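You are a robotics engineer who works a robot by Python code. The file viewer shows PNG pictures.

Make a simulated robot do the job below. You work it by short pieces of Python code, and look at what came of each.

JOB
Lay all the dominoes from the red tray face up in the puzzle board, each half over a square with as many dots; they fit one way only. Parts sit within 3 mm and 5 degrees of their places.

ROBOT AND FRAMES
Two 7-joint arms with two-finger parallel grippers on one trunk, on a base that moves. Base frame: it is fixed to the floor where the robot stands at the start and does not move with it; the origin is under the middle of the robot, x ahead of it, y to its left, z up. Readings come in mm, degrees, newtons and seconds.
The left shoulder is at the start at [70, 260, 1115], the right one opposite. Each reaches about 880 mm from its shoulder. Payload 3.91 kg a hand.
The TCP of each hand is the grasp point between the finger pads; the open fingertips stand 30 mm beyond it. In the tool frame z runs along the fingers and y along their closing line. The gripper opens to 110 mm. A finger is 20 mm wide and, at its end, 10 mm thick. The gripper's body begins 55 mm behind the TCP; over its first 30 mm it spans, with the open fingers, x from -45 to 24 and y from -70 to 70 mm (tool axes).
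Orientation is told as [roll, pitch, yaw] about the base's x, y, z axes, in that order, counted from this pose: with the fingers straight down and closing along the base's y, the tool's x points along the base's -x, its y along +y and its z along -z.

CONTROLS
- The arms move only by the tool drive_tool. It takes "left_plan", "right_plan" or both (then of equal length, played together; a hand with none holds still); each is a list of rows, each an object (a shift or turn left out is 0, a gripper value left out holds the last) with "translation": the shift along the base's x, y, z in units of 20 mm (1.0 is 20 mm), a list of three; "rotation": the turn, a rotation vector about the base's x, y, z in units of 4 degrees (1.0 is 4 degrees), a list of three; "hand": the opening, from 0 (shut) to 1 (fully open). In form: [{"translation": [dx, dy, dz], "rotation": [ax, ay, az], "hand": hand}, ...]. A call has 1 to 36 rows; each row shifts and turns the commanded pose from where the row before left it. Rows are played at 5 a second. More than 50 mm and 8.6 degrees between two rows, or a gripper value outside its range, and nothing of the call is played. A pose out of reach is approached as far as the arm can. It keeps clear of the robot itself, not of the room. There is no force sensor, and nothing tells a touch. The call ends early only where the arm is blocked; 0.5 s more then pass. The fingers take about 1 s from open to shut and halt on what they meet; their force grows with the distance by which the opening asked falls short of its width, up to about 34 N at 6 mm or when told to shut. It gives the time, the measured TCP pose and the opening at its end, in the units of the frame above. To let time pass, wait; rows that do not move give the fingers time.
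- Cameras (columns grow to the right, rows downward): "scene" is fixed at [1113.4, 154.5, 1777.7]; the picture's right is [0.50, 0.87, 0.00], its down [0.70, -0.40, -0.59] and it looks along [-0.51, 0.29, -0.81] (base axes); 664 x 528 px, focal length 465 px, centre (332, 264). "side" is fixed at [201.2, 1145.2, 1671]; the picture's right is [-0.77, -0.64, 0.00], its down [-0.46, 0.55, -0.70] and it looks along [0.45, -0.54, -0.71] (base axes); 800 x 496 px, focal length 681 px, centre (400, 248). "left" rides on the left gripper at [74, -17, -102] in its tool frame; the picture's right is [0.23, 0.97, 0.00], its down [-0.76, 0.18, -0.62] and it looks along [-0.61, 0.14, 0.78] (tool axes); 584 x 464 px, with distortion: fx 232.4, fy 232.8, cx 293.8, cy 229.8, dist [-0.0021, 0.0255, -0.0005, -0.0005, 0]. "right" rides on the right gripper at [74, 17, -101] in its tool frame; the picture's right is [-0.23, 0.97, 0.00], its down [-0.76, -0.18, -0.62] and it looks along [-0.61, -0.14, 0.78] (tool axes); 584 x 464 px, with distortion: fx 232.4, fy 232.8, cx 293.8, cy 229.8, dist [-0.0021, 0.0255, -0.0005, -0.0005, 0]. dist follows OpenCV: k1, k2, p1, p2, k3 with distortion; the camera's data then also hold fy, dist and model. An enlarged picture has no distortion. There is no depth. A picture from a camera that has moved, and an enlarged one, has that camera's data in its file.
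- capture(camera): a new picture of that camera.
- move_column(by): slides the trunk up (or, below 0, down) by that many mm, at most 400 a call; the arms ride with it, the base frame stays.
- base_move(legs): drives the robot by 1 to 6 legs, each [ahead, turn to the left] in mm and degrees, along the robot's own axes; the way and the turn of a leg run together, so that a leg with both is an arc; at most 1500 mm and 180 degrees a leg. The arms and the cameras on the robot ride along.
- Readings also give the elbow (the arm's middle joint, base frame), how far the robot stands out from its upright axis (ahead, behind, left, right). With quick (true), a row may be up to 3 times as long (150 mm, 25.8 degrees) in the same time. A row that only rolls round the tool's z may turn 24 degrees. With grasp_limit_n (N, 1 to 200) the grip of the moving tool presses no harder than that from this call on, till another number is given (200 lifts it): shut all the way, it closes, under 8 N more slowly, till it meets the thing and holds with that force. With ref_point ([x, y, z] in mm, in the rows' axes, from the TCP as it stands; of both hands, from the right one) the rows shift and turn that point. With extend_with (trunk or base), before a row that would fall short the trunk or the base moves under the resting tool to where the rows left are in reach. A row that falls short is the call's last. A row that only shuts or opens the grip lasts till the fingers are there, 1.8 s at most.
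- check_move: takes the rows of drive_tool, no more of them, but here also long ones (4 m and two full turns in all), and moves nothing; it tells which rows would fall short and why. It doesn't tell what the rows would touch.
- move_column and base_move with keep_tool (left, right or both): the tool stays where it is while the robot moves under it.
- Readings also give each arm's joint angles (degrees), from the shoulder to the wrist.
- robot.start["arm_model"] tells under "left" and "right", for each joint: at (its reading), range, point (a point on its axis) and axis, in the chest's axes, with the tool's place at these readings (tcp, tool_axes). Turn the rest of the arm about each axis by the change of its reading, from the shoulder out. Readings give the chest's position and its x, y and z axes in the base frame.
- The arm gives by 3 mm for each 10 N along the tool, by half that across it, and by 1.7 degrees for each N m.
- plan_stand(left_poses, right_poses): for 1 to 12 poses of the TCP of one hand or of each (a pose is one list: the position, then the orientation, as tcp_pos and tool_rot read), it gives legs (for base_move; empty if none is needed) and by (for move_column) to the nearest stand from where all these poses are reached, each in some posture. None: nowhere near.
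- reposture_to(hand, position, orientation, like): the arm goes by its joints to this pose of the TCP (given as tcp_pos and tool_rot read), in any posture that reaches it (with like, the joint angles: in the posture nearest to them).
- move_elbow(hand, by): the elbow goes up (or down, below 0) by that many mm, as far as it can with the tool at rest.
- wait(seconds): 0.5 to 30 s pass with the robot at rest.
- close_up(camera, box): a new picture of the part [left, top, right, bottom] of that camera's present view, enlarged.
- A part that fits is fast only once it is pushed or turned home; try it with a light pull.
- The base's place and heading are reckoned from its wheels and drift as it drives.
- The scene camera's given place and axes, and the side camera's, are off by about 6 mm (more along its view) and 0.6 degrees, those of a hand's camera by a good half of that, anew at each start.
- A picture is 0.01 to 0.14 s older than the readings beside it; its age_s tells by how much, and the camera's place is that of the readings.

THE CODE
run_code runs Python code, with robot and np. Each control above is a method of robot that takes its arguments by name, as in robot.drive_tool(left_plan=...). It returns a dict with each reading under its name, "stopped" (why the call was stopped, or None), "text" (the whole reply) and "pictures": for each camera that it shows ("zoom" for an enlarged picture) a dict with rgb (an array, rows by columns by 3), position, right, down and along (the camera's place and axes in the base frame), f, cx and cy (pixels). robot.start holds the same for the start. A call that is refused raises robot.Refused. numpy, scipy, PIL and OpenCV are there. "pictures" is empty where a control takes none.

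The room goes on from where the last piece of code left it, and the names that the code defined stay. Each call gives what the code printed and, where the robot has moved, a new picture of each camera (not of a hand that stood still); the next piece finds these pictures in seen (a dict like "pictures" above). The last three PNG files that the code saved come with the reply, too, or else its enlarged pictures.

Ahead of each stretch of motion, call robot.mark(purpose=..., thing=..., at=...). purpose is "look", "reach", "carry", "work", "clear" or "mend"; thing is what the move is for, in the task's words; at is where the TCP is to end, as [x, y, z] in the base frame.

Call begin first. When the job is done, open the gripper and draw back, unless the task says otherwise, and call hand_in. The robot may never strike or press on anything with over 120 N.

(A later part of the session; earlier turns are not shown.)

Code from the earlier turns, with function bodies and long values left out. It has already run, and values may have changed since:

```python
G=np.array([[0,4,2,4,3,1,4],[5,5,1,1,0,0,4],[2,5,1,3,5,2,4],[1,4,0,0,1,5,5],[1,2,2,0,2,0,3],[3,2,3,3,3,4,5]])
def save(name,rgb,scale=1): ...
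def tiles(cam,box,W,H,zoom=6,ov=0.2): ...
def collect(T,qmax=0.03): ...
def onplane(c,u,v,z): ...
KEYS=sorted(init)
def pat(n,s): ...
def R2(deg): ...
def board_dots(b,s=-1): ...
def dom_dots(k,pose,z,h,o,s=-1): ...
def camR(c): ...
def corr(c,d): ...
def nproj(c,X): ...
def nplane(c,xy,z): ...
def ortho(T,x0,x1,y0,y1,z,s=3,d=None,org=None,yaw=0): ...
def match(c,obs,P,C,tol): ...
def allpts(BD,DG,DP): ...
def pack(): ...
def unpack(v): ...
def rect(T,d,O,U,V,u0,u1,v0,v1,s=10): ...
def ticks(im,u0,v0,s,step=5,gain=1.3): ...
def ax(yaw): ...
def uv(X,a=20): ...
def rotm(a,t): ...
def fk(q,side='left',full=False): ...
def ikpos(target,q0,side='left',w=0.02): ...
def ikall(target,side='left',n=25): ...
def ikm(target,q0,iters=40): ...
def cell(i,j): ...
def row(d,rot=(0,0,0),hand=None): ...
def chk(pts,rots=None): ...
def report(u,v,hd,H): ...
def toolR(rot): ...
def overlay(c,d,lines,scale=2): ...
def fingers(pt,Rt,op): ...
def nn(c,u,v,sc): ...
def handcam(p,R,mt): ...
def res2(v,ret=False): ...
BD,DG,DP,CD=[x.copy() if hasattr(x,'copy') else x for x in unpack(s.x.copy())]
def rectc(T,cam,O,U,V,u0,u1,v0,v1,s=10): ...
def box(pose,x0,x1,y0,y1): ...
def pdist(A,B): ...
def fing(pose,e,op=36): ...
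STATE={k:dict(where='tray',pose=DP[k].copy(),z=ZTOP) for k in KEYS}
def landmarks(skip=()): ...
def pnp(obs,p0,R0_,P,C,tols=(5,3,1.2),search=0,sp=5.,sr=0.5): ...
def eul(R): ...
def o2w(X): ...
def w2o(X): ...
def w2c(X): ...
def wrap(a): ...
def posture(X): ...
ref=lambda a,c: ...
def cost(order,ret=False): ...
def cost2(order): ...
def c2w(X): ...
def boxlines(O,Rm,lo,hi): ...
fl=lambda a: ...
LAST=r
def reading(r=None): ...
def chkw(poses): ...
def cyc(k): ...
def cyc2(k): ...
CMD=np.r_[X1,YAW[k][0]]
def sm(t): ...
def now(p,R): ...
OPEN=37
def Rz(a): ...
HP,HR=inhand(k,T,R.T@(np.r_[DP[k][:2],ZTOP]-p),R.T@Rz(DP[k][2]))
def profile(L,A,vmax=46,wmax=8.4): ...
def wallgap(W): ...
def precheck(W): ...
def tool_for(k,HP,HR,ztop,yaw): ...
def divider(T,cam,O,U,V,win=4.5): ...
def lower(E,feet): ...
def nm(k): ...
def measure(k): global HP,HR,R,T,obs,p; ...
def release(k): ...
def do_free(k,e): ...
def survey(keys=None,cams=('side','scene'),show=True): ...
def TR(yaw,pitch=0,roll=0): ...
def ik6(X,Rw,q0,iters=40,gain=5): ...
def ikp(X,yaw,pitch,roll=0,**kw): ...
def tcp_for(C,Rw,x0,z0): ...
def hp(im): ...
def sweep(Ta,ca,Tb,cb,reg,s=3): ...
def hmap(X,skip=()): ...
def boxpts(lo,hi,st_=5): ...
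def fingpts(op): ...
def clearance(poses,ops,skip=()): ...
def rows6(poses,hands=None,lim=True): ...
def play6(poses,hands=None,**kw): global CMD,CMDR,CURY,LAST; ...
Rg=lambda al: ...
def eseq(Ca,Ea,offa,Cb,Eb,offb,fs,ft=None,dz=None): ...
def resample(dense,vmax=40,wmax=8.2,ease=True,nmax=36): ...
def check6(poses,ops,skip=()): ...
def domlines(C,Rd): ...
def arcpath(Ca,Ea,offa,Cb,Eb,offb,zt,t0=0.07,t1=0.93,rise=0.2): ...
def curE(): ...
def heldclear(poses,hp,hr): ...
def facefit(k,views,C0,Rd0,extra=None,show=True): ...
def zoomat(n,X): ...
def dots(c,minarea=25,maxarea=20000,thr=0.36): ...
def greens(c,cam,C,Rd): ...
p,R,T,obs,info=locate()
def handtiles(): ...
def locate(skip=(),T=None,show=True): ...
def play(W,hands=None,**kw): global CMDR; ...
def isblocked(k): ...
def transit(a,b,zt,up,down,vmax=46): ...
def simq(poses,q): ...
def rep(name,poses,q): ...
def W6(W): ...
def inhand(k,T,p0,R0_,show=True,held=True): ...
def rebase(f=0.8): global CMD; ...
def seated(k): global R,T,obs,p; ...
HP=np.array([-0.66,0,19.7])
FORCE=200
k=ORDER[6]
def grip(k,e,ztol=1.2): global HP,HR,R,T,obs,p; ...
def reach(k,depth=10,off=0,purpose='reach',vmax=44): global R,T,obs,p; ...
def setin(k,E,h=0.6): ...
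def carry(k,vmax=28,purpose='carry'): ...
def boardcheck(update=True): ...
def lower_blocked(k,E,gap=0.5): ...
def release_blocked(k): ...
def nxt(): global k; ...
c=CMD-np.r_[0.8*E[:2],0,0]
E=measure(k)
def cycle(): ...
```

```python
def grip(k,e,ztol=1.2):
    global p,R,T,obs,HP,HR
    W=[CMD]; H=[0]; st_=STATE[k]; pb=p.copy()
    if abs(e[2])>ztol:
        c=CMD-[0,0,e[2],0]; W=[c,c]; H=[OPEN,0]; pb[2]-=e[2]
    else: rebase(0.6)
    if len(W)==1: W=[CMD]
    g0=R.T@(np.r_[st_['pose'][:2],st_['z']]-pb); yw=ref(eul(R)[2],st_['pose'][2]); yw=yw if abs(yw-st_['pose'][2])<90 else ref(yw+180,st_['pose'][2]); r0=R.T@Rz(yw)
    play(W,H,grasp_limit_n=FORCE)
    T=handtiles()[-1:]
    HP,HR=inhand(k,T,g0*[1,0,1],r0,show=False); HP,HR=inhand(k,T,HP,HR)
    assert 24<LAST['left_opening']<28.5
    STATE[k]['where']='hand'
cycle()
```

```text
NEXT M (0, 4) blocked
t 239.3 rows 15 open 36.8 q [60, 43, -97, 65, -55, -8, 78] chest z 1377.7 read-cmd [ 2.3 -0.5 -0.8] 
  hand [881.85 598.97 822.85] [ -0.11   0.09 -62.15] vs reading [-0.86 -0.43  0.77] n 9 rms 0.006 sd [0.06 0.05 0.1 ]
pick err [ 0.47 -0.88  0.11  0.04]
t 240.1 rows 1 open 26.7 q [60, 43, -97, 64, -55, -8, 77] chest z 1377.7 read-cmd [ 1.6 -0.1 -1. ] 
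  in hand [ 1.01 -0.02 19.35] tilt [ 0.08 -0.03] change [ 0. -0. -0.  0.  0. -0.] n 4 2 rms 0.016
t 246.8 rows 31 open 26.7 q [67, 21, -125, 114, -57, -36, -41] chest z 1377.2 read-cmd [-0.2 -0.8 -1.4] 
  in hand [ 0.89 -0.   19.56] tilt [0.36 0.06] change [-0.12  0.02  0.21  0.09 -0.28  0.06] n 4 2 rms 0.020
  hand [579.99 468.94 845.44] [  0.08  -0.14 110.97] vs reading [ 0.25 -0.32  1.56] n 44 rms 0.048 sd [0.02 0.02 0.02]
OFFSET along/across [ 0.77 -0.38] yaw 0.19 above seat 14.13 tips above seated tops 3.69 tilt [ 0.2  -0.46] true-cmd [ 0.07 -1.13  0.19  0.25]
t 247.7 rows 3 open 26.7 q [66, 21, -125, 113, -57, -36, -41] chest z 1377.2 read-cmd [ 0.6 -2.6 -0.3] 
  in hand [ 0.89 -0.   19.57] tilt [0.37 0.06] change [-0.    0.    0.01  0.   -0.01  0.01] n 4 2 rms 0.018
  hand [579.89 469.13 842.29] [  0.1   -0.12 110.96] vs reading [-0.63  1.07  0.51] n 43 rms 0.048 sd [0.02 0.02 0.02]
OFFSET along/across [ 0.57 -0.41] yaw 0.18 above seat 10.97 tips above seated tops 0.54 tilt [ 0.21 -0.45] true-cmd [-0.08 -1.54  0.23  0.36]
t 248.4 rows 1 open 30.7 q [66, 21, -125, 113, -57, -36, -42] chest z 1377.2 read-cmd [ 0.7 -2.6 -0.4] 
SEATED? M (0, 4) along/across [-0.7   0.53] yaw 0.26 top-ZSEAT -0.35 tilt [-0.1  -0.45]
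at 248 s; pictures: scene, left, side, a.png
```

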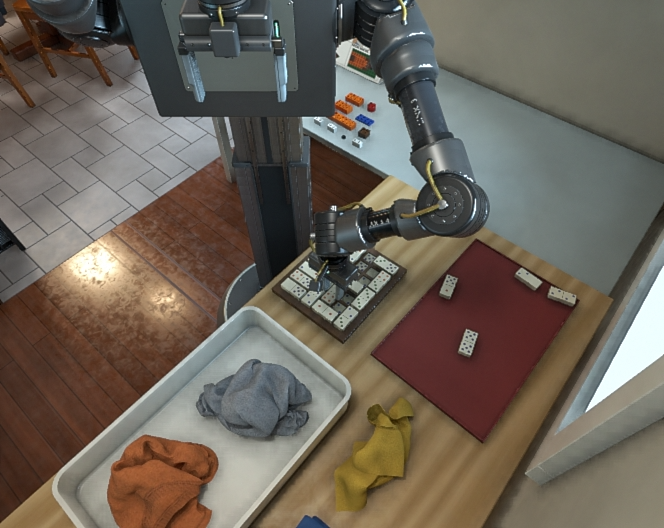

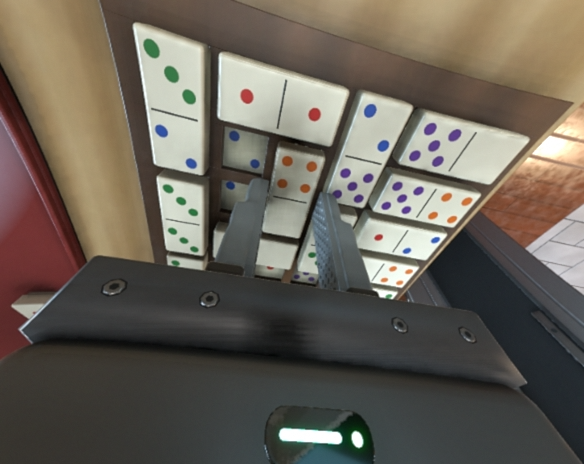

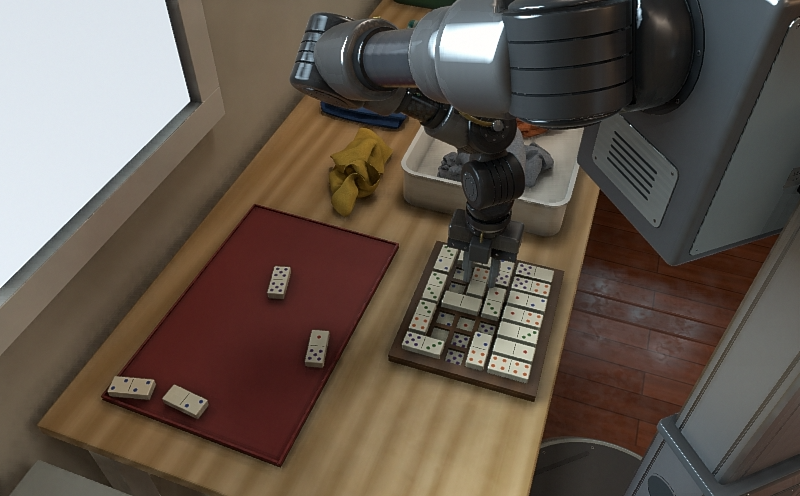

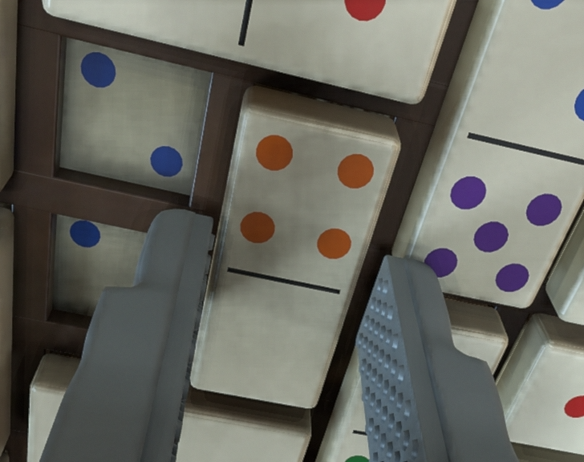

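```python
cycle()
```

```text
NEXT O (5, 5) blocked
t 251.9 rows 16 open 36.8 q [69, 52, -122, 78, -39, -4, -87] chest z 1377.5 read-cmd [ 0.5  0.5 -0.4] 
  hand [849.35 678.37 823.17] [ -0.01   0.04 125.26] vs reading [ 0.99 -0.4   0.69] n 10 rms 0.010 sd [0.08 0.07 0.19]
pick err [0.54 0.21 0.44 0.41]
t 252.7 rows 1 open 26.6 q [69, 52, -122, 78, -39, -4, -87] chest z 1377.4 read-cmd [ 0.8 -0.2 -0.1] 
  in hand [-0.65 -0.02 19.54] tilt [-0.    0.03] change [-0.02  0.    0.03 -0.   -0.02  0.  ] n 10 2 rms 0.011
t 257.2 rows 20 open 26.6 q [55, 38, -125, 127, -54, -54, -50] chest z 1377.2 read-cmd [-0.6 -0.9 -0.7] 
  in hand [-0.88  0.02 19.89] tilt [0.24 0.03] change [-0.22  0.04  0.35 -0.01 -0.25  0.  ] n 10 2 rms 0.023
  hand [531.28 596.07 845.32] [  0.21  -0.19 111.48] vs reading [-0.49  1.1   0.74] n 37 rms 0.065 sd [0.03 0.03 0.03]
OFFSET along/across [1.   1.08] yaw 0.45 above seat 13.68 tips above seated tops 3.57 tilt [ 0.33 -0.34] true-cmd [-1.06  0.23  0.07  0.45]
t 257.9 rows 3 open 26.6 q [55, 38, -125, 126, -54, -54, -51] chest z 1377.3 read-cmd [-0.7 -0.9 -1.6] 
  in hand [-0.86  0.01 19.86] tilt [0.22 0.02] change [ 0.02 -0.   -0.03 -0.    0.03 -0.01] n 10 2 rms 0.018
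  hand [532.23 594.87 842.36] [  0.22  -0.17 110.97] vs reading [-0.33  0.32  1.77] n 37 rms 0.066 sd [0.02 0.03 0.02]
OFFSET along/across [-0.5   0.61] yaw -0.04 above seat 10.75 tips above seated tops 0.61 tilt [ 0.33 -0.29] true-cmd [-1.07 -0.59  0.17  0.22]
t 258.7 rows 1 open 30.9 q [55, 38, -125, 126, -54, -54, -51] chest z 1377.3 read-cmd [-0.6 -0.9 -1.6] 
SEATED? O (5, 5) along/across [ 0.   -0.64] yaw 0.05 top-ZSEAT -0.43 tilt [ 0.23 -0.3 ]
at 259 s; pictures: scene, left, side, a.png
```

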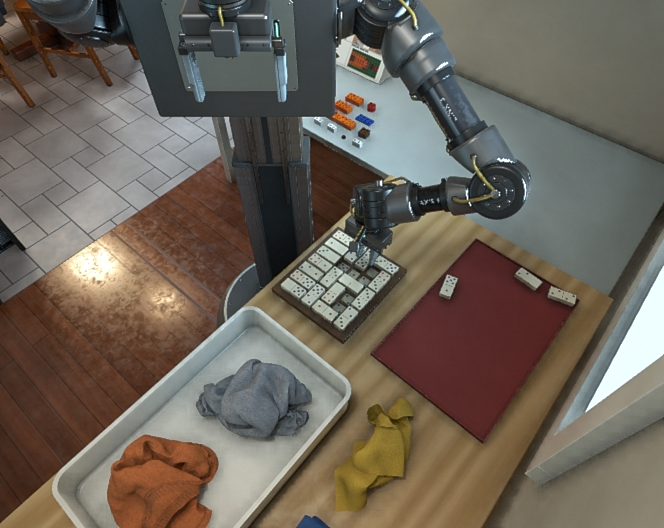

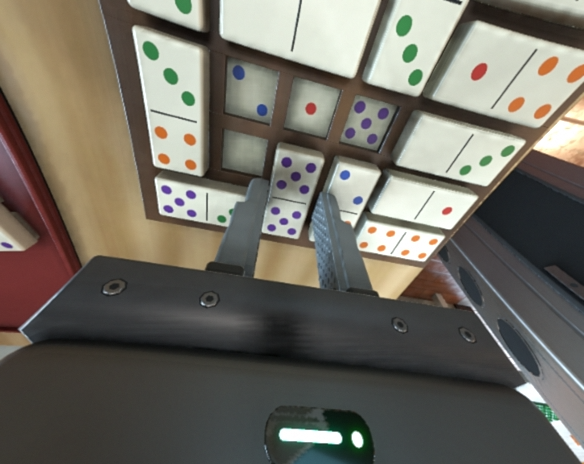

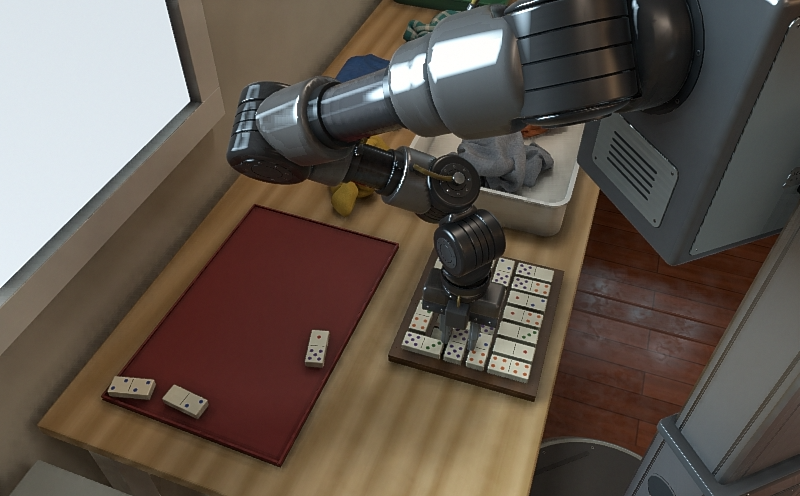

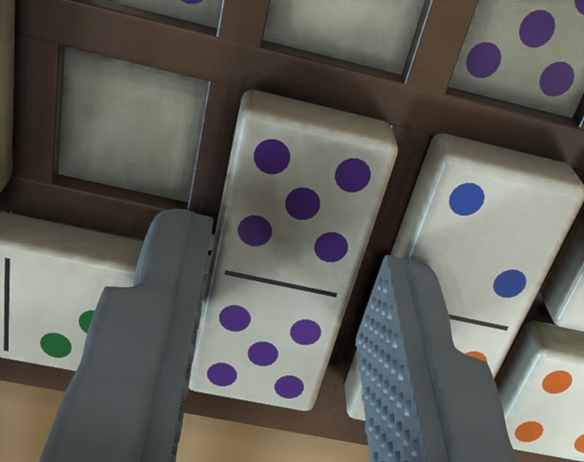

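```python
def cycle(check=False):
    e=nxt(); assert np.abs(e[:2]).max()<3,e
    if check: boardcheck()
    grip(k,e); E=carry(k)
    assert np.linalg.norm(E[:2])<3,E
    E=lower_blocked(k,E)
    if np.abs(E[:2]@R2(BD[2])).max()>1.25:
        c=CMD-np.r_[0.8*E[:2],0,0]; play([c,c]); E=measure(k)
    assert np.abs(E[:2]@R2(BD[2])).max()<1.3 and abs(E[3])<1,E
    dz=release_blocked(k); save('a.png',T[-1]['rgb']); assert abs(dz)<0.8,dz
cycle(True)
```

```text
NEXT J (1, 5) blocked
t 261.6 rows 13 open 36.7 q [58, 67, -121, 104, -32, -24, -89] chest z 1381.8 read-cmd [-0.7 -0.3  0.7] 
  hand [701.15 737.06 823.17] [  0.18  -0.06 124.2 ] vs reading [ 1.13  1.17 -0.41] n 7 rms 0.012 sd [0.12 0.09 0.24]
pick err [-0.59  0.98  0.44  0.02]
board shift side 23 [ 0.46 -0.02  0.  ]
board shift scene 17 [-0.03  0.04  0.  ]
N off 0.9 yaw -0.1 dz -0.0 tilt 0.2; F off 0.4 yaw -0.2 dz -0.1 tilt 0.2; E off 0.3 yaw 0.0 dz -0.1 tilt 0.2; M off 0.7 yaw 0.3 dz -0.0 tilt 0.1; A off 0.5 yaw 0.3 dz -0.1 tilt 0.2; L off 0.7 yaw 0.1 dz -0.0 tilt 0.2; C off 0.9 yaw 0.0 dz -0.0 tilt 0.1; I off 0.5 yaw 0.4 dz -0.0 tilt 0.1; D off 0.2 yaw -0.7 dz -0.0 tilt 0.2; S off 0.4 yaw -0.4 dz -0.0 tilt 0.1; K off 1.0 yaw 0.0 dz -0.0 tilt 0.0; H off 0.4 yaw 0.4 dz -0.0 tilt 0.1; T off 0.7 yaw -0.0 dz -0.0 tilt 0.1; U off 0.4 yaw -0.2 dz -0.0 tilt 0.1; R off 0.7 yaw -0.0 dz -0.0 tilt 0.1; G off 0.5 yaw 0.2 dz -0.0 tilt 0.1; B off 0.4 yaw 0.3 dz -0.0 tilt 0.1; O off 0.7 yaw 0.0 dz -0.0 tilt 0.0; 
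t 262.4 rows 1 open 26.8 q [58, 67, -120, 104, -32, -24, -88] chest z 1381.8 read-cmd [-0.2 -1.5 -0.8] 
  in hand [ 0.73 -0.01 19.39] tilt [-0.17  0.05] change [-0.03  0.01  0.05 -0.   -0.03  0.  ] n 6 2 rms 0.027
t 266.2 rows 17 open 26.8 q [55, 30, -118, 123, -66, -50, 51] chest z 1379.8 read-cmd [ 0.5 -1.1 -0.3] 
  in hand [ 0.52 -0.   19.64] tilt [0.   0.07] change [-0.21  0.01  0.24  0.02 -0.17 -0.01] n 6 2 rms 0.021
  hand [533.22 542.13 844.79] [   0.19    0.   -158.66] vs reading [-0.9   0.79 -0.19] n 61 rms 0.031 sd [0.02 0.01 0.02]
OFFSET along/across [0.65 0.24] yaw 0.26 above seat 13.40 tips above seated tops 3.04 tilt [-0.04  0.11] true-cmd [-0.37 -0.28 -0.46  0.25]
t 266.9 rows 3 open 26.8 q [54, 30, -118, 122, -65, -50, 50] chest z 1379.8 read-cmd [-0.1  0.2 -0. ] 
  in hand [ 0.48  0.02 19.71] tilt [0.03 0.08] change [-0.04  0.02  0.08  0.01 -0.02  0.01] n 6 2 rms 0.032
  hand [533.36 542.39 842.54] [   0.16   -0.03 -158.71] vs reading [-0.48 -0.56 -0.14] n 60 rms 0.032 sd [0.02 0.01 0.02]
OFFSET along/across [0.49 0.05] yaw 0.20 above seat 11.08 tips above seated tops 0.79 tilt [0.02 0.1 ] true-cmd [-0.59 -0.35 -0.17  0.36]
t 267.6 rows 1 open 30.9 q [54, 30, -118, 122, -65, -51, 50] chest z 1379.8 read-cmd [-0.7 -0.2  0.4] 
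SEATED? J (1, 5) along/across [0.   0.05] yaw 0.26 top-ZSEAT -0.16 tilt [0.02 0.05]
at 268 s; pictures: scene, left, side, a.png
```

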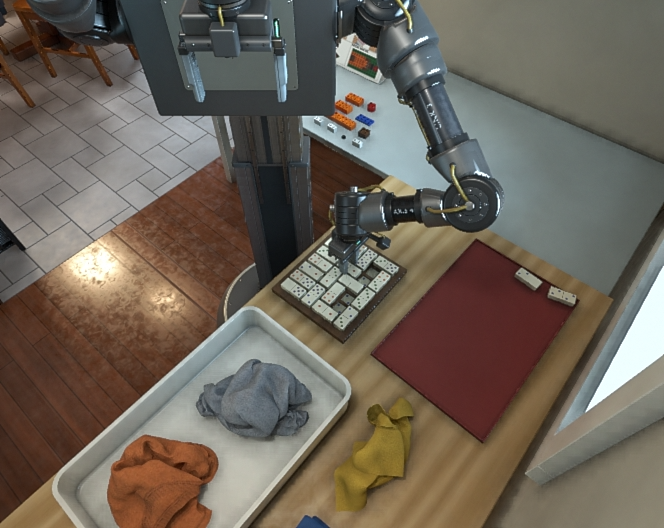

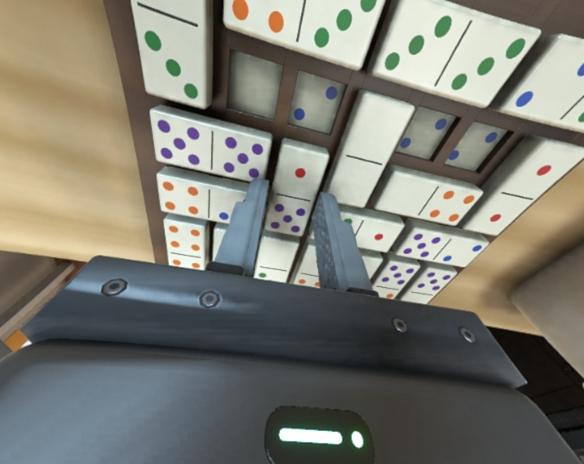

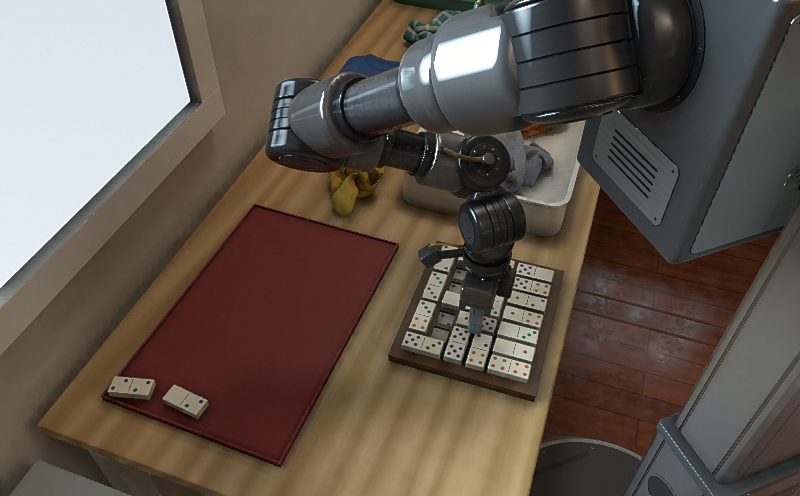

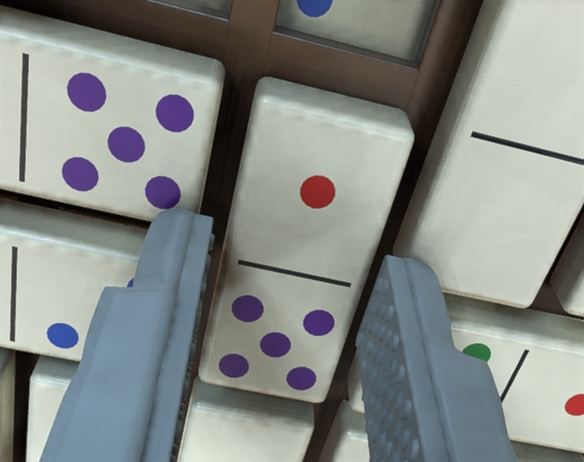

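```python
cycle(True)
```

```text
NEXT Q (0, 2) blocked
t 271.8 rows 19 open 36.9 q [52, 76, -118, 74, -25, 6, -42] chest z 1379.3 read-cmd [ 1.1  0.5 -0.2] 
  hand [785.04 928.84 822.88] [  -0.11   -0.18 -166.21] vs reading [ 0.74 -0.17  0.2 ] n 4 rms 0.009 sd [0.05 0.06 0.1 ]
pick err [0.83 0.39 0.14 0.55]
board shift side 20 [ 0.49 -0.03  0.  ]
board shift scene 13 [-0.1   0.66  0.  ]
N off 0.9 yaw -0.1 dz -0.0 tilt 0.2; F off 0.4 yaw -0.1 dz -0.0 tilt 0.2; E off 0.3 yaw 0.0 dz -0.1 tilt 0.2; M off 0.7 yaw 0.3 dz -0.0 tilt 0.1; A off 0.5 yaw 0.3 dz -0.1 tilt 0.2; L off 0.7 yaw 0.1 dz -0.0 tilt 0.2; C off 0.9 yaw 0.0 dz -0.0 tilt 0.1; I off 0.5 yaw 0.4 dz -0.0 tilt 0.2; D off 0.2 yaw -0.7 dz -0.0 tilt 0.2; J off 0.1 yaw 0.3 dz -0.0 tilt 0.1; S off 0.4 yaw -0.4 dz -0.0 tilt 0.1; K off 0.9 yaw 0.0 dz -0.1 tilt 0.0; H off 0.4 yaw 0.4 dz -0.0 tilt 0.1; T off 0.7 yaw -0.0 dz -0.0 tilt 0.1; U off 0.4 yaw -0.2 dz -0.0 tilt 0.0; R off 0.7 yaw -0.0 dz -0.0 tilt 0.1; G off 0.5 yaw 0.2 dz -0.0 tilt 0.1; B off 0.4 yaw 0.3 dz -0.0 tilt 0.1; O off 0.7 yaw 0.0 dz -0.0 tilt 0.0; 
t 272.5 rows 1 open 26.7 q [52, 76, -118, 75, -25, 6, -43] chest z 1379.3 read-cmd [-1.4 -0.  -0.5] 
  in hand [-0.46 -0.01 19.33] tilt [-0.04 -0.03] change [ 0.04 -0.   -0.06  0.02  0.    0.01] n 2 2 rms 0.013
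t 277.5 rows 23 open 26.7 q [53, 42, -112, 122, -60, -47, 123] chest z 1376.7 read-cmd [ 0.4 -1.5  0. ] 
  in hand [-0.69  0.02 19.76] tilt [ 0.08 -0.06] change [-0.23  0.03  0.44 -0.04 -0.12 -0.06] n 2 2 rms 0.024
  hand [576.19 577.38 845.44] [ -0.16   0.05 -68.93] vs reading [-0.02  1.78  0.16] n 51 rms 0.028 sd [0.02 0.02 0.03]
OFFSET along/across [0.08 0.37] yaw 0.31 above seat 13.93 tips above seated tops 3.69 tilt [0.08 0.07] true-cmd [0.35 0.28 0.19 0.25]
t 278.3 rows 3 open 26.7 q [53, 42, -112, 122, -60, -47, 122] chest z 1376.7 read-cmd [-1.2 -0.1 -0.2] 
  in hand [-0.76  0.02 19.89] tilt [ 0.18 -0.07] change [-0.08  0.    0.12 -0.01 -0.09 -0.02] n 2 2 rms 0.022
  hand [575.08 577.25 842.61] [ -0.13   0.03 -68.99] vs reading [0.66 0.34 0.73] n 49 rms 0.022 sd [0.02 0.02 0.03]
OFFSET along/across [-0.08 -0.69] yaw 0.27 above seat 10.98 tips above seated tops 0.86 tilt [0.   0.16] true-cmd [-0.5   0.19  0.56  0.38]
t 279.0 rows 1 open 30.8 q [53, 42, -112, 122, -60, -47, 122] chest z 1376.8 read-cmd [-0.8 -0.2 -0.5] 
SEATED? Q (0, 2) along/across [-0.28  0.7 ] yaw 0.03 top-ZSEAT -0.54 tilt [-0.15  0.09]
at 279 s; pictures: scene, left, side, a.png
```

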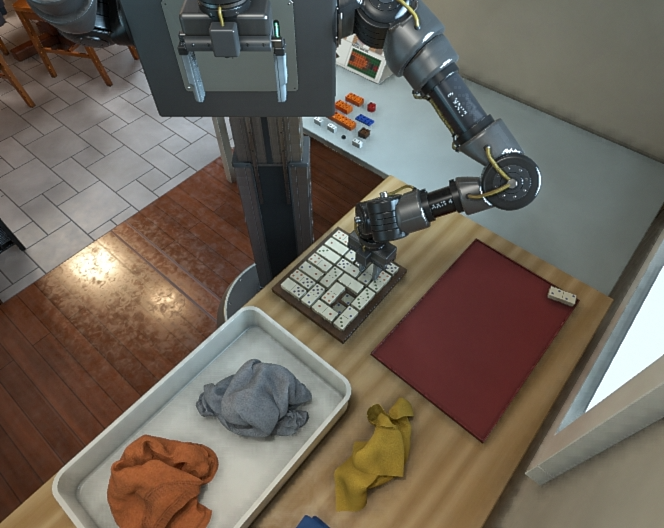

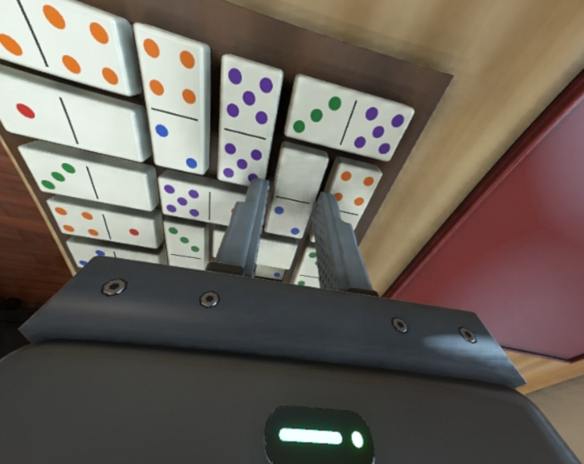

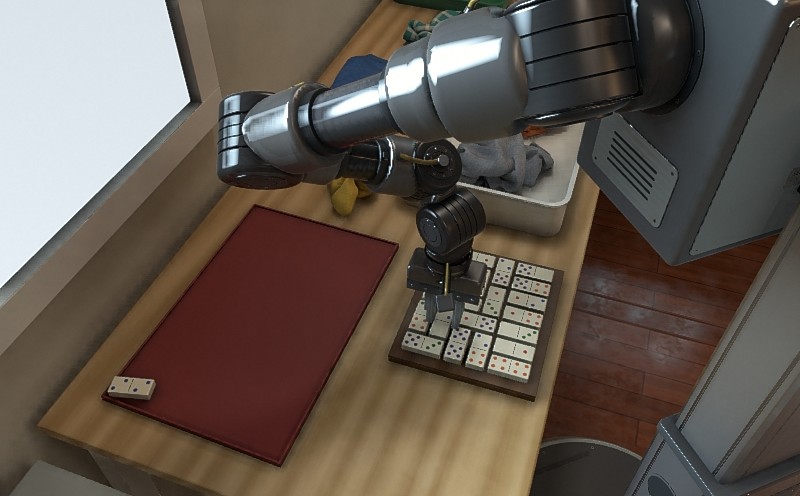

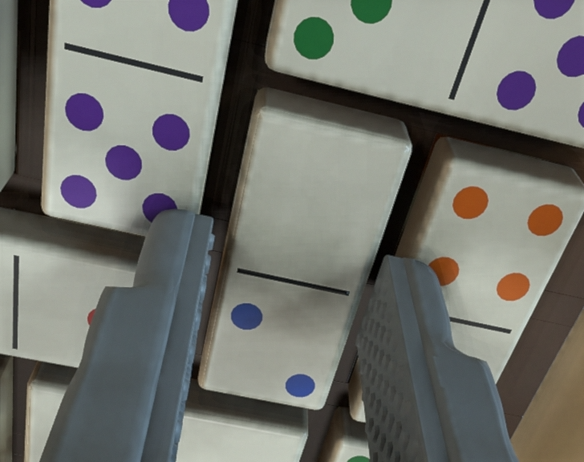

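```python
e=nxt(); save('a.png',T[-1]['rgb'])
```

```text
NEXT P (2, 2) blocked
t 283.6 rows 21 open 36.7 q [44, 66, -99, 42, -38, 22, 142] chest z 1378.6 read-cmd [-0.3 -0.6  0. ] 
  hand [864.48 963.61 823.2 ] [-0.11  0.18 33.92] vs reading [ 0.89 -0.35  0.32] n 4 rms 0.006 sd [0.1  0.11 0.25]
pick err [-0.36 -0.86  0.46  0.2 ]
at 284 s; pictures: scene, left, side, a.png
```

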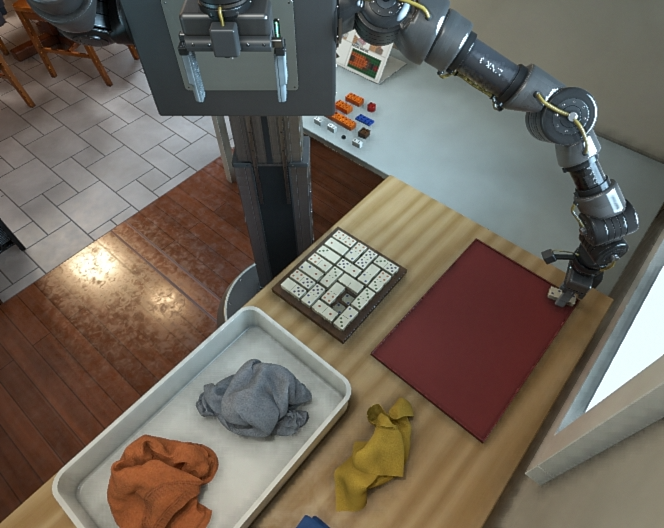

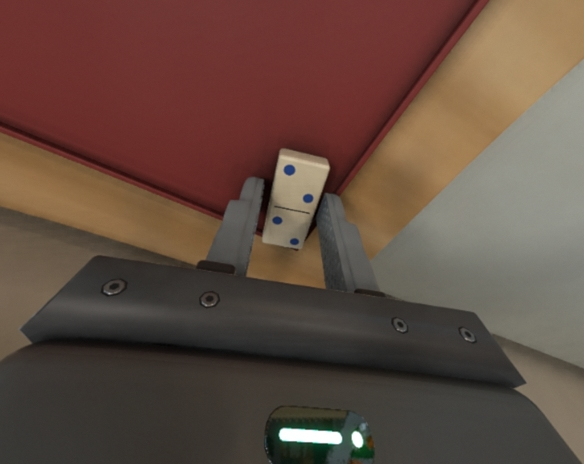

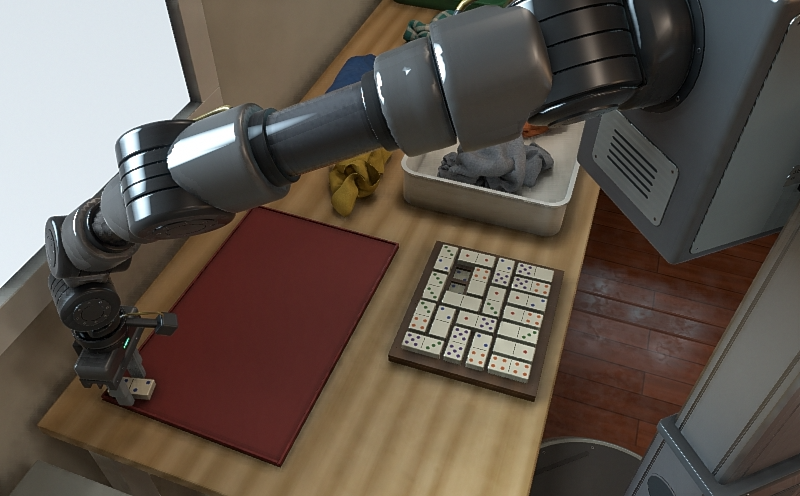

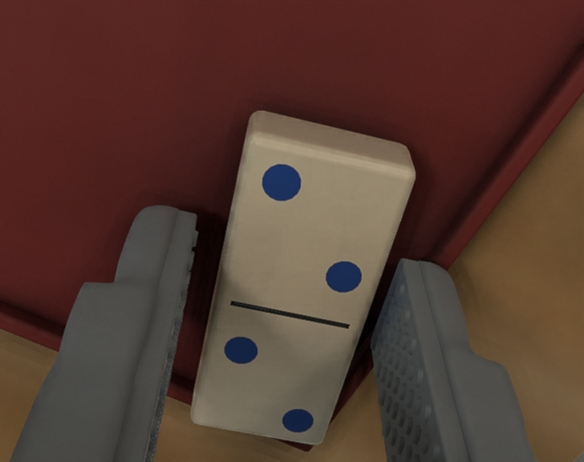

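```python
grip(k,e); E=carry(k)
assert np.linalg.norm(E[:2])<3,E
E=lower_blocked(k,E)
if np.abs(E[:2]@R2(BD[2])).max()>1.25:
    c=CMD-np.r_[0.8*E[:2],0,0]; play([c,c]); E=measure(k)
assert np.abs(E[:2]@R2(BD[2])).max()<1.3 and abs(E[3])<1,E
dz=release_blocked(k); save('a.png',T[-1]['rgb'])
```

```text
t 284.1 rows 1 open 26.6 q [44, 66, -99, 42, -38, 22, 142] chest z 1378.6 read-cmd [-0.5  0.3 -0.1] 
  in hand [-0.52 -0.03 19.83] tilt [ 0.09 -0.15] change [ 0.02 -0.   -0.03  0.    0.02 -0.  ] n 4 2 rms 0.021
t 290.1 rows 28 open 26.6 q [59, 30, -109, 111, -66, -37, 128] chest z 1376.9 read-cmd [ 0.3 -0.7 -0.7] 
  in hand [-0.62 -0.01 20.11] tilt [ 0.13 -0.13] change [-0.1   0.02  0.28  0.02 -0.05 -0.  ] n 4 2 rms 0.032
  hand [610.96 481.23 844.89] [ -0.06   0.01 -68.85] vs reading [-1.28  0.23  0.31] n 42 rms 0.122 sd [0.03 0.02 0.04]
OFFSET along/across [-0.19  1.08] yaw 0.22 above seat 13.03 tips above seated tops 3.14 tilt [-0.1  0.1] true-cmd [-1.01 -0.44 -0.36  0.22]
t 291.1 rows 3 open 26.6 q [59, 30, -109, 110, -65, -37, 127] chest z 1376.9 read-cmd [ 0.1 -1.8 -0.6] 
  in hand [-0.62 -0.01 20.11] tilt [ 0.16 -0.11] change [ 0.   -0.   -0.01  0.02 -0.02 -0.  ] n 4 2 rms 0.033
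  hand [611.67 481.65 842.24] [  0.05  -0.02 -68.83] vs reading [-1.06  1.36  0.25] n 41 rms 0.134 sd [0.03 0.03 0.04]
OFFSET along/across [-0.07  0.19] yaw 0.24 above seat 10.38 tips above seated tops 0.49 tilt [-0.21  0.11] true-cmd [-0.95 -0.4  -0.38  0.37]
t 291.8 rows 1 open 31.0 q [59, 30, -109, 110, -65, -37, 127] chest z 1376.9 read-cmd [ 0.1 -2.  -0.6] 
SEATED? P (2, 2) along/across [-0.22  0.35] yaw 0.23 top-ZSEAT -0.21 tilt [-0.38 -0.08]
at 292 s; pictures: scene, left, side, a.png
```

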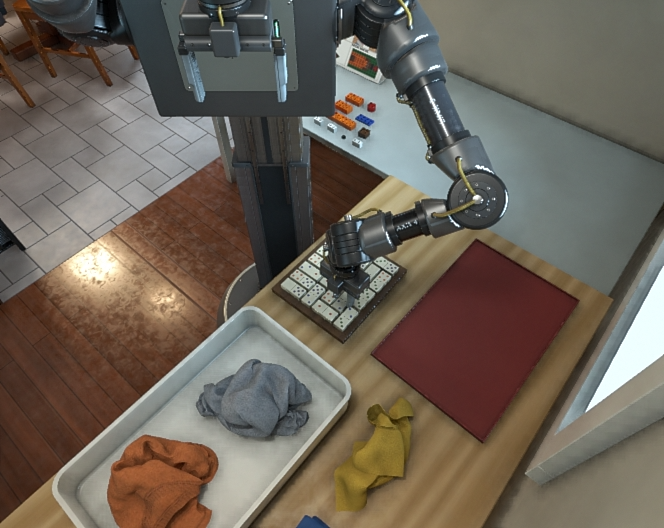

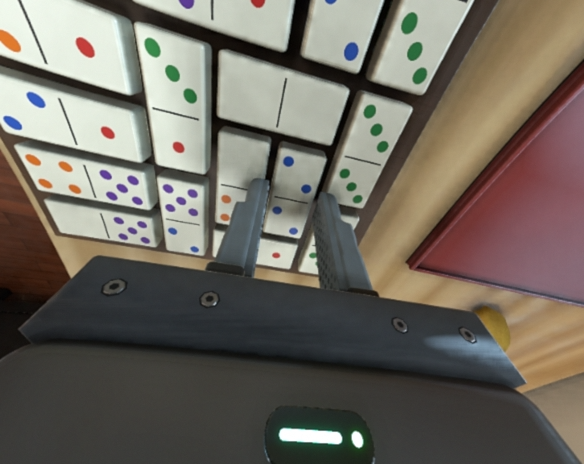

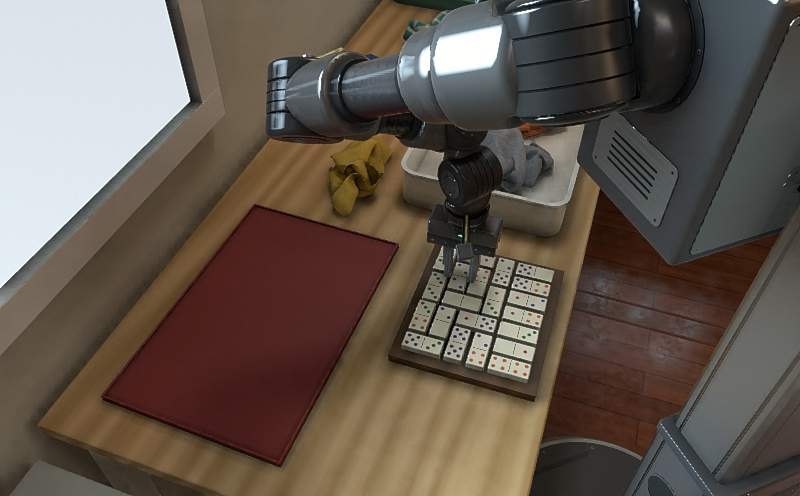

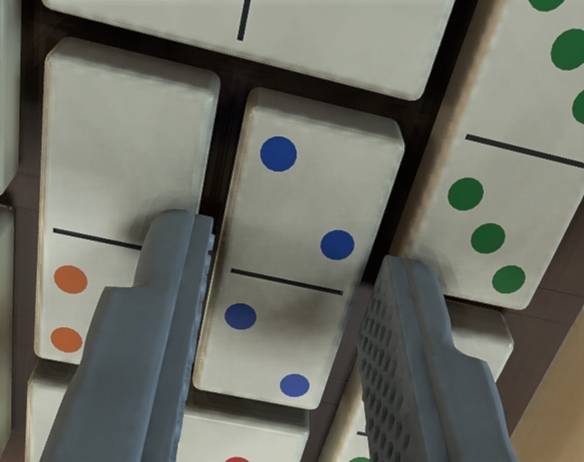

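```python
a=CMD.copy(); b=np.array([740.,670.,955.,a[3]])
W=[a+[0,0,8,0], a+[0,0,30,0]]
f=profile(np.linalg.norm(b[:2]-a[:2]),0,vmax=42); n=len(f)
zs=[62,88,103,110]+[b[2]-a[2]]*10
for i,x in enumerate(f):
    w=a+(b-a)*x; w[2]=a[2]+zs[i]; W.append(w)
print(np.round(W,1)); print(np.round(np.linalg.norm(np.diff(np.array([a]+W)[:,:3],axis=0),axis=1),1)); print(wallgap(W))
precheck(W)
```

```text
[[611.9 481.6 850.4 -69.2]
 [611.9 481.6 872.4 -69.2]
 [617.1 489.2 904.4 -69.2]
 [631.2 509.8 930.4 -69.2]
 [651.8 540.2 945.4 -69.2]
 [672.5 570.6 952.4 -69.2]
 [693.1 601.  955.  -69.2]
 [713.8 631.4 955.  -69.2]
 [729.3 654.2 955.  -69.2]
 [737.5 666.4 955.  -69.2]
 [740.  670.  955.  -69.2]]
[ 8.  22.  33.3 36.1 39.7 37.4 36.8 36.7 27.6 14.7  4.4]
242
at 292 s; pictures: scene, side
```

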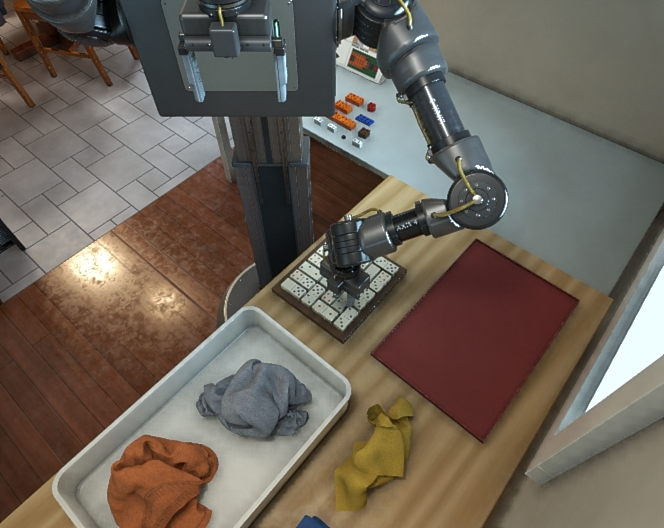

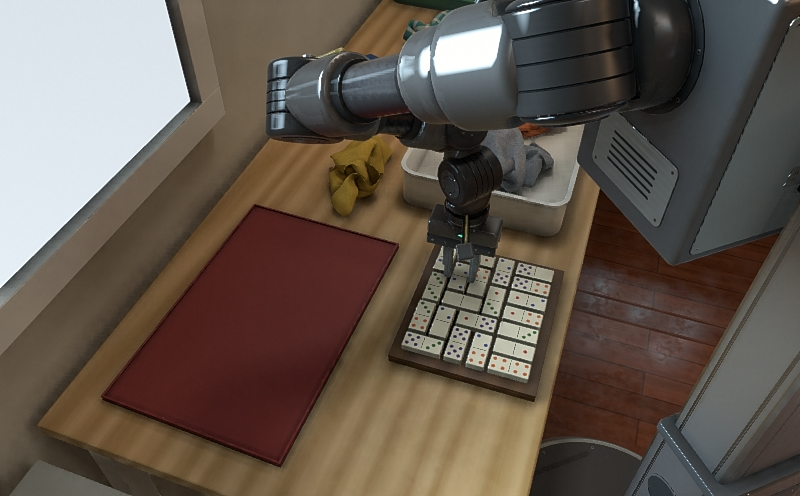

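```python
robot.mark(purpose='clear', thing='dominoes in the puzzle board', at=fl(w2o(W[-1][:3])))
hands=[None,45,70,95]+[110]*(len(W)-4)
r=play(W,hands)
print(r['left_tcp_pos'],r['left_tool_rot'] if 'left_tool_rot' in r else '', r['right_opening'])
```

```text
t 294.6 rows 11 open 109.3 q [77, 68, -111, 120, -62, -20, 98] chest z 1376.4 read-cmd [ 0.1  0.6 -1.1] 
[755.9, 667.8, 954.1] [-0.1, -0.3, -68.4] 110.1
at 295 s; pictures: scene, left, side
```

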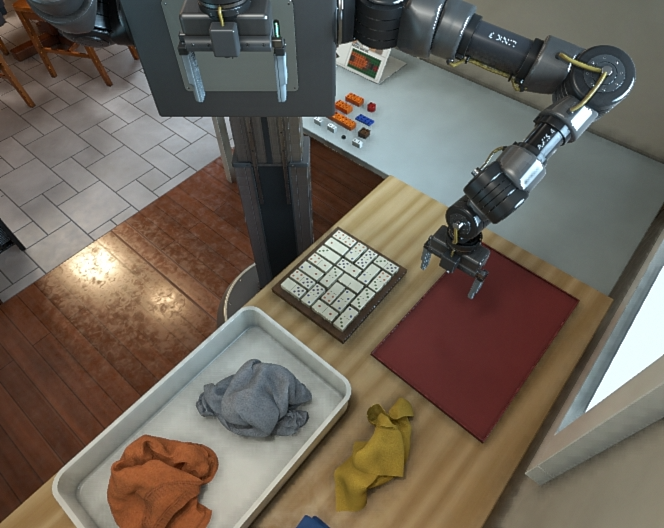

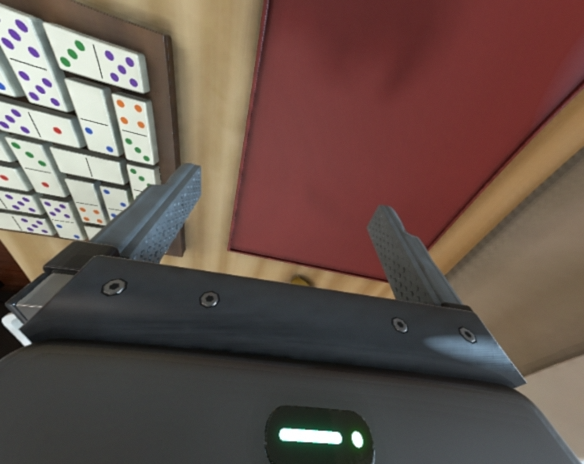

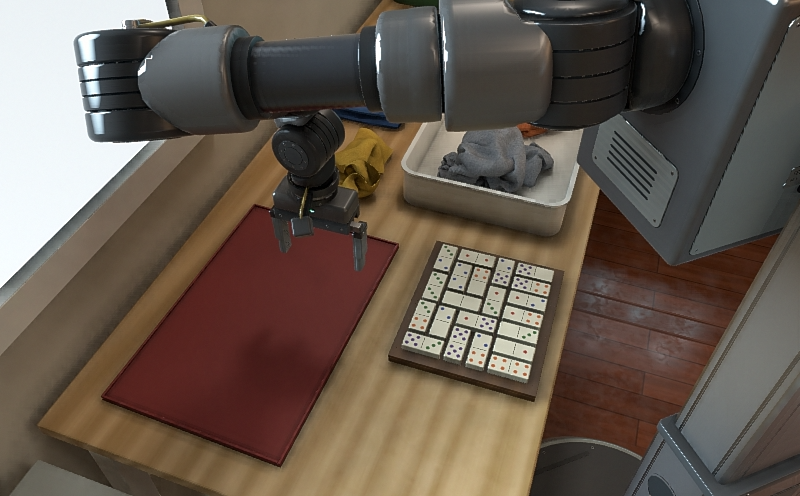

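```python
print({j:STATE[j]['where'] for j in KEYS})
boardcheck(update=False)
from PIL import Image
z1=robot.close_up(camera='side',box=[380,230,580,410])['pictures']['zoom']
z2=robot.close_up(camera='scene',box=[265,218,415,350])['pictures']['zoom']
Image.fromarray(np.array(z1['rgb'],np.uint8)).save('final_side.png'); Image.fromarray(np.array(z2['rgb'],np.uint8)).save('final_scene.png')
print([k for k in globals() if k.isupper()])
```

```text
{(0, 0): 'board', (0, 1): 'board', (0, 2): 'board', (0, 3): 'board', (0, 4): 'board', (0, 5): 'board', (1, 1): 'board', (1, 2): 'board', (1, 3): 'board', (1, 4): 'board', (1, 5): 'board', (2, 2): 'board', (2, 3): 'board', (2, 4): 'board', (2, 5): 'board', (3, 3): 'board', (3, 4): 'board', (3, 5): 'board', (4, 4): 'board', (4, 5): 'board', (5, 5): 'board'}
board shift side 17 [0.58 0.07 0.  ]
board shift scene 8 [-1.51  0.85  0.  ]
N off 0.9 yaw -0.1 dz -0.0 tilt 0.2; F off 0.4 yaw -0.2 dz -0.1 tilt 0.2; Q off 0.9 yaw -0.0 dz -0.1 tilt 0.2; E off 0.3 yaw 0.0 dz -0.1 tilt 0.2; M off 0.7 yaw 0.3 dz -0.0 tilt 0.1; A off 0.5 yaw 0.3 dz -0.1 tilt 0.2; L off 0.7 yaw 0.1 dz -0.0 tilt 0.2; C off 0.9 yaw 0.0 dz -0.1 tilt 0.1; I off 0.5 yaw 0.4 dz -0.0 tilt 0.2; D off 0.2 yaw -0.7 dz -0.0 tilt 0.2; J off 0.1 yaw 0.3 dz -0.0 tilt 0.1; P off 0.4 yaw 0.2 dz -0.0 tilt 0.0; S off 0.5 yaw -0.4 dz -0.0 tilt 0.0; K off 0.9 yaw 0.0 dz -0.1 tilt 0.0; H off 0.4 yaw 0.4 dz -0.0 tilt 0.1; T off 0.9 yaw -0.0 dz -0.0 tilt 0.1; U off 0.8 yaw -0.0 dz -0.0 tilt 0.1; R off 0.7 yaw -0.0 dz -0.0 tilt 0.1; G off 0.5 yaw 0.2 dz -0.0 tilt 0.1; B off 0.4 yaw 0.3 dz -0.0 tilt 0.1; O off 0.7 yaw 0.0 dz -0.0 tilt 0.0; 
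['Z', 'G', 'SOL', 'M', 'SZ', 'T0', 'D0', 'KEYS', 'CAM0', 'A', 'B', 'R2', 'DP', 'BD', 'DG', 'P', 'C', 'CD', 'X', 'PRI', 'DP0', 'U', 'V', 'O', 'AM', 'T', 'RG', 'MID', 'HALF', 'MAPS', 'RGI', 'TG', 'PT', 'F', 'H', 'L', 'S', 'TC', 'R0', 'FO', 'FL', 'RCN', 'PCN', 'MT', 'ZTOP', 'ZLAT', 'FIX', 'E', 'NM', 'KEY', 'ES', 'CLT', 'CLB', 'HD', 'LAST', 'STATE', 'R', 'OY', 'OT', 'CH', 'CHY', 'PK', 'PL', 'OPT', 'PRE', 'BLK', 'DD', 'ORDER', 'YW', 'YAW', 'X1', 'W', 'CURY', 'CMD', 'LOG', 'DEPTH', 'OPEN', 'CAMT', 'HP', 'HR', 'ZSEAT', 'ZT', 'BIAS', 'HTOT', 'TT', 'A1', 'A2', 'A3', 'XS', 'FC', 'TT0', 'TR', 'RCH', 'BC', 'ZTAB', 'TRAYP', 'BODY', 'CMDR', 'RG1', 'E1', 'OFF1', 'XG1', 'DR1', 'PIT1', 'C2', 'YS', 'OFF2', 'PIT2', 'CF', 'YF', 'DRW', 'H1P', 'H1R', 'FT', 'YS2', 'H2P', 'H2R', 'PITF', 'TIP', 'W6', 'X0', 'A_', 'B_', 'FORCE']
at 295 s; pictures: final_side.png, final_scene.png
```

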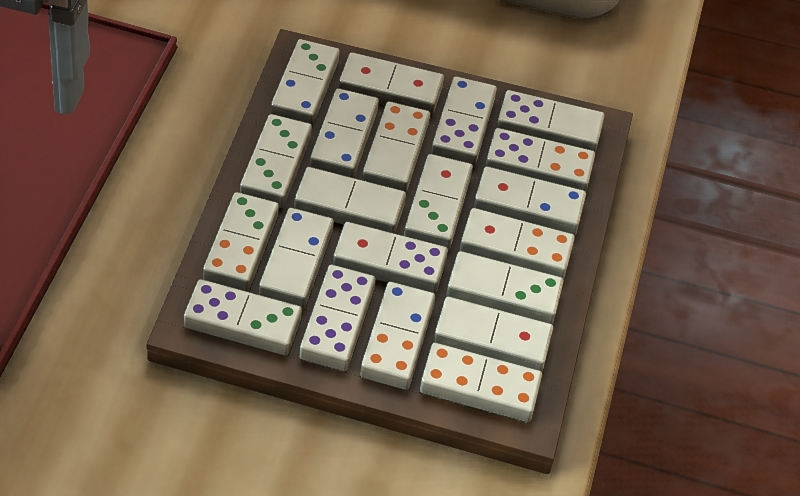

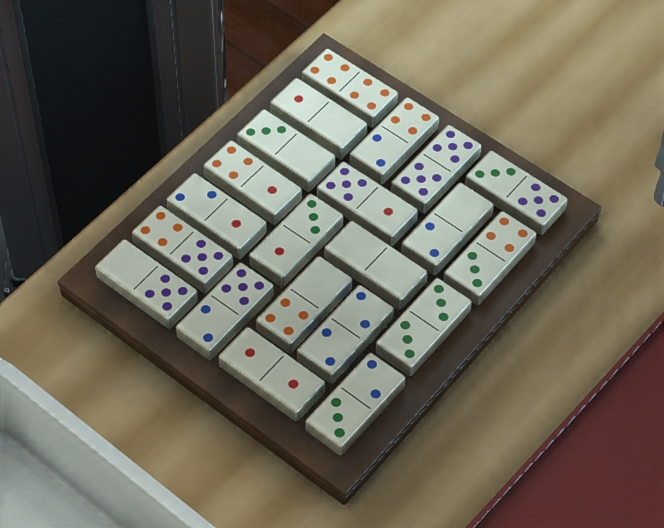

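```python
print(np.array(G))
import glob,os
fs=sorted(glob.glob('*.png'),key=os.path.getmtime); print(os.getcwd(), fs[:25], len(fs))
```

```text
[[0 4 2 4 3 1 4]
 [5 5 1 1 0 0 4]
 [2 5 1 3 5 2 4]
 [1 4 0 0 1 5 5]
 [1 2 2 0 2 0 3]
 [3 2 3 3 3 4 5]]
/workdir/runs/start0 ['b.png', 'c.png', 'a.png', 'final_side.png', 'final_scene.png'] 5
at 295 s; pictures: none, as the robot has not moved
```

```python
import cv2
def crop(p,b,s): 
    im=np.array(p['rgb'],np.uint8)[b[1]:b[3],b[0]:b[2]]; return cv2.resize(im,None,fx=s,fy=s,interpolation=cv2.INTER_CUBIC)
st=robot.start['pictures']; now={c:robot.capture(camera=c)['pictures'][c] for c in ('side','scene')}
b=[380,230,580,410]
Image.fromarray(np.hstack([crop(st['side'],b,4),crop(now['side'],b,4)])).save('a.png')
Image.fromarray(np.hstack([np.array(st['scene']['rgb'],np.uint8),np.array(now['scene']['rgb'],np.uint8)])).save('b.png')
```

```text
at 295 s; pictures: a.png, b.png
```

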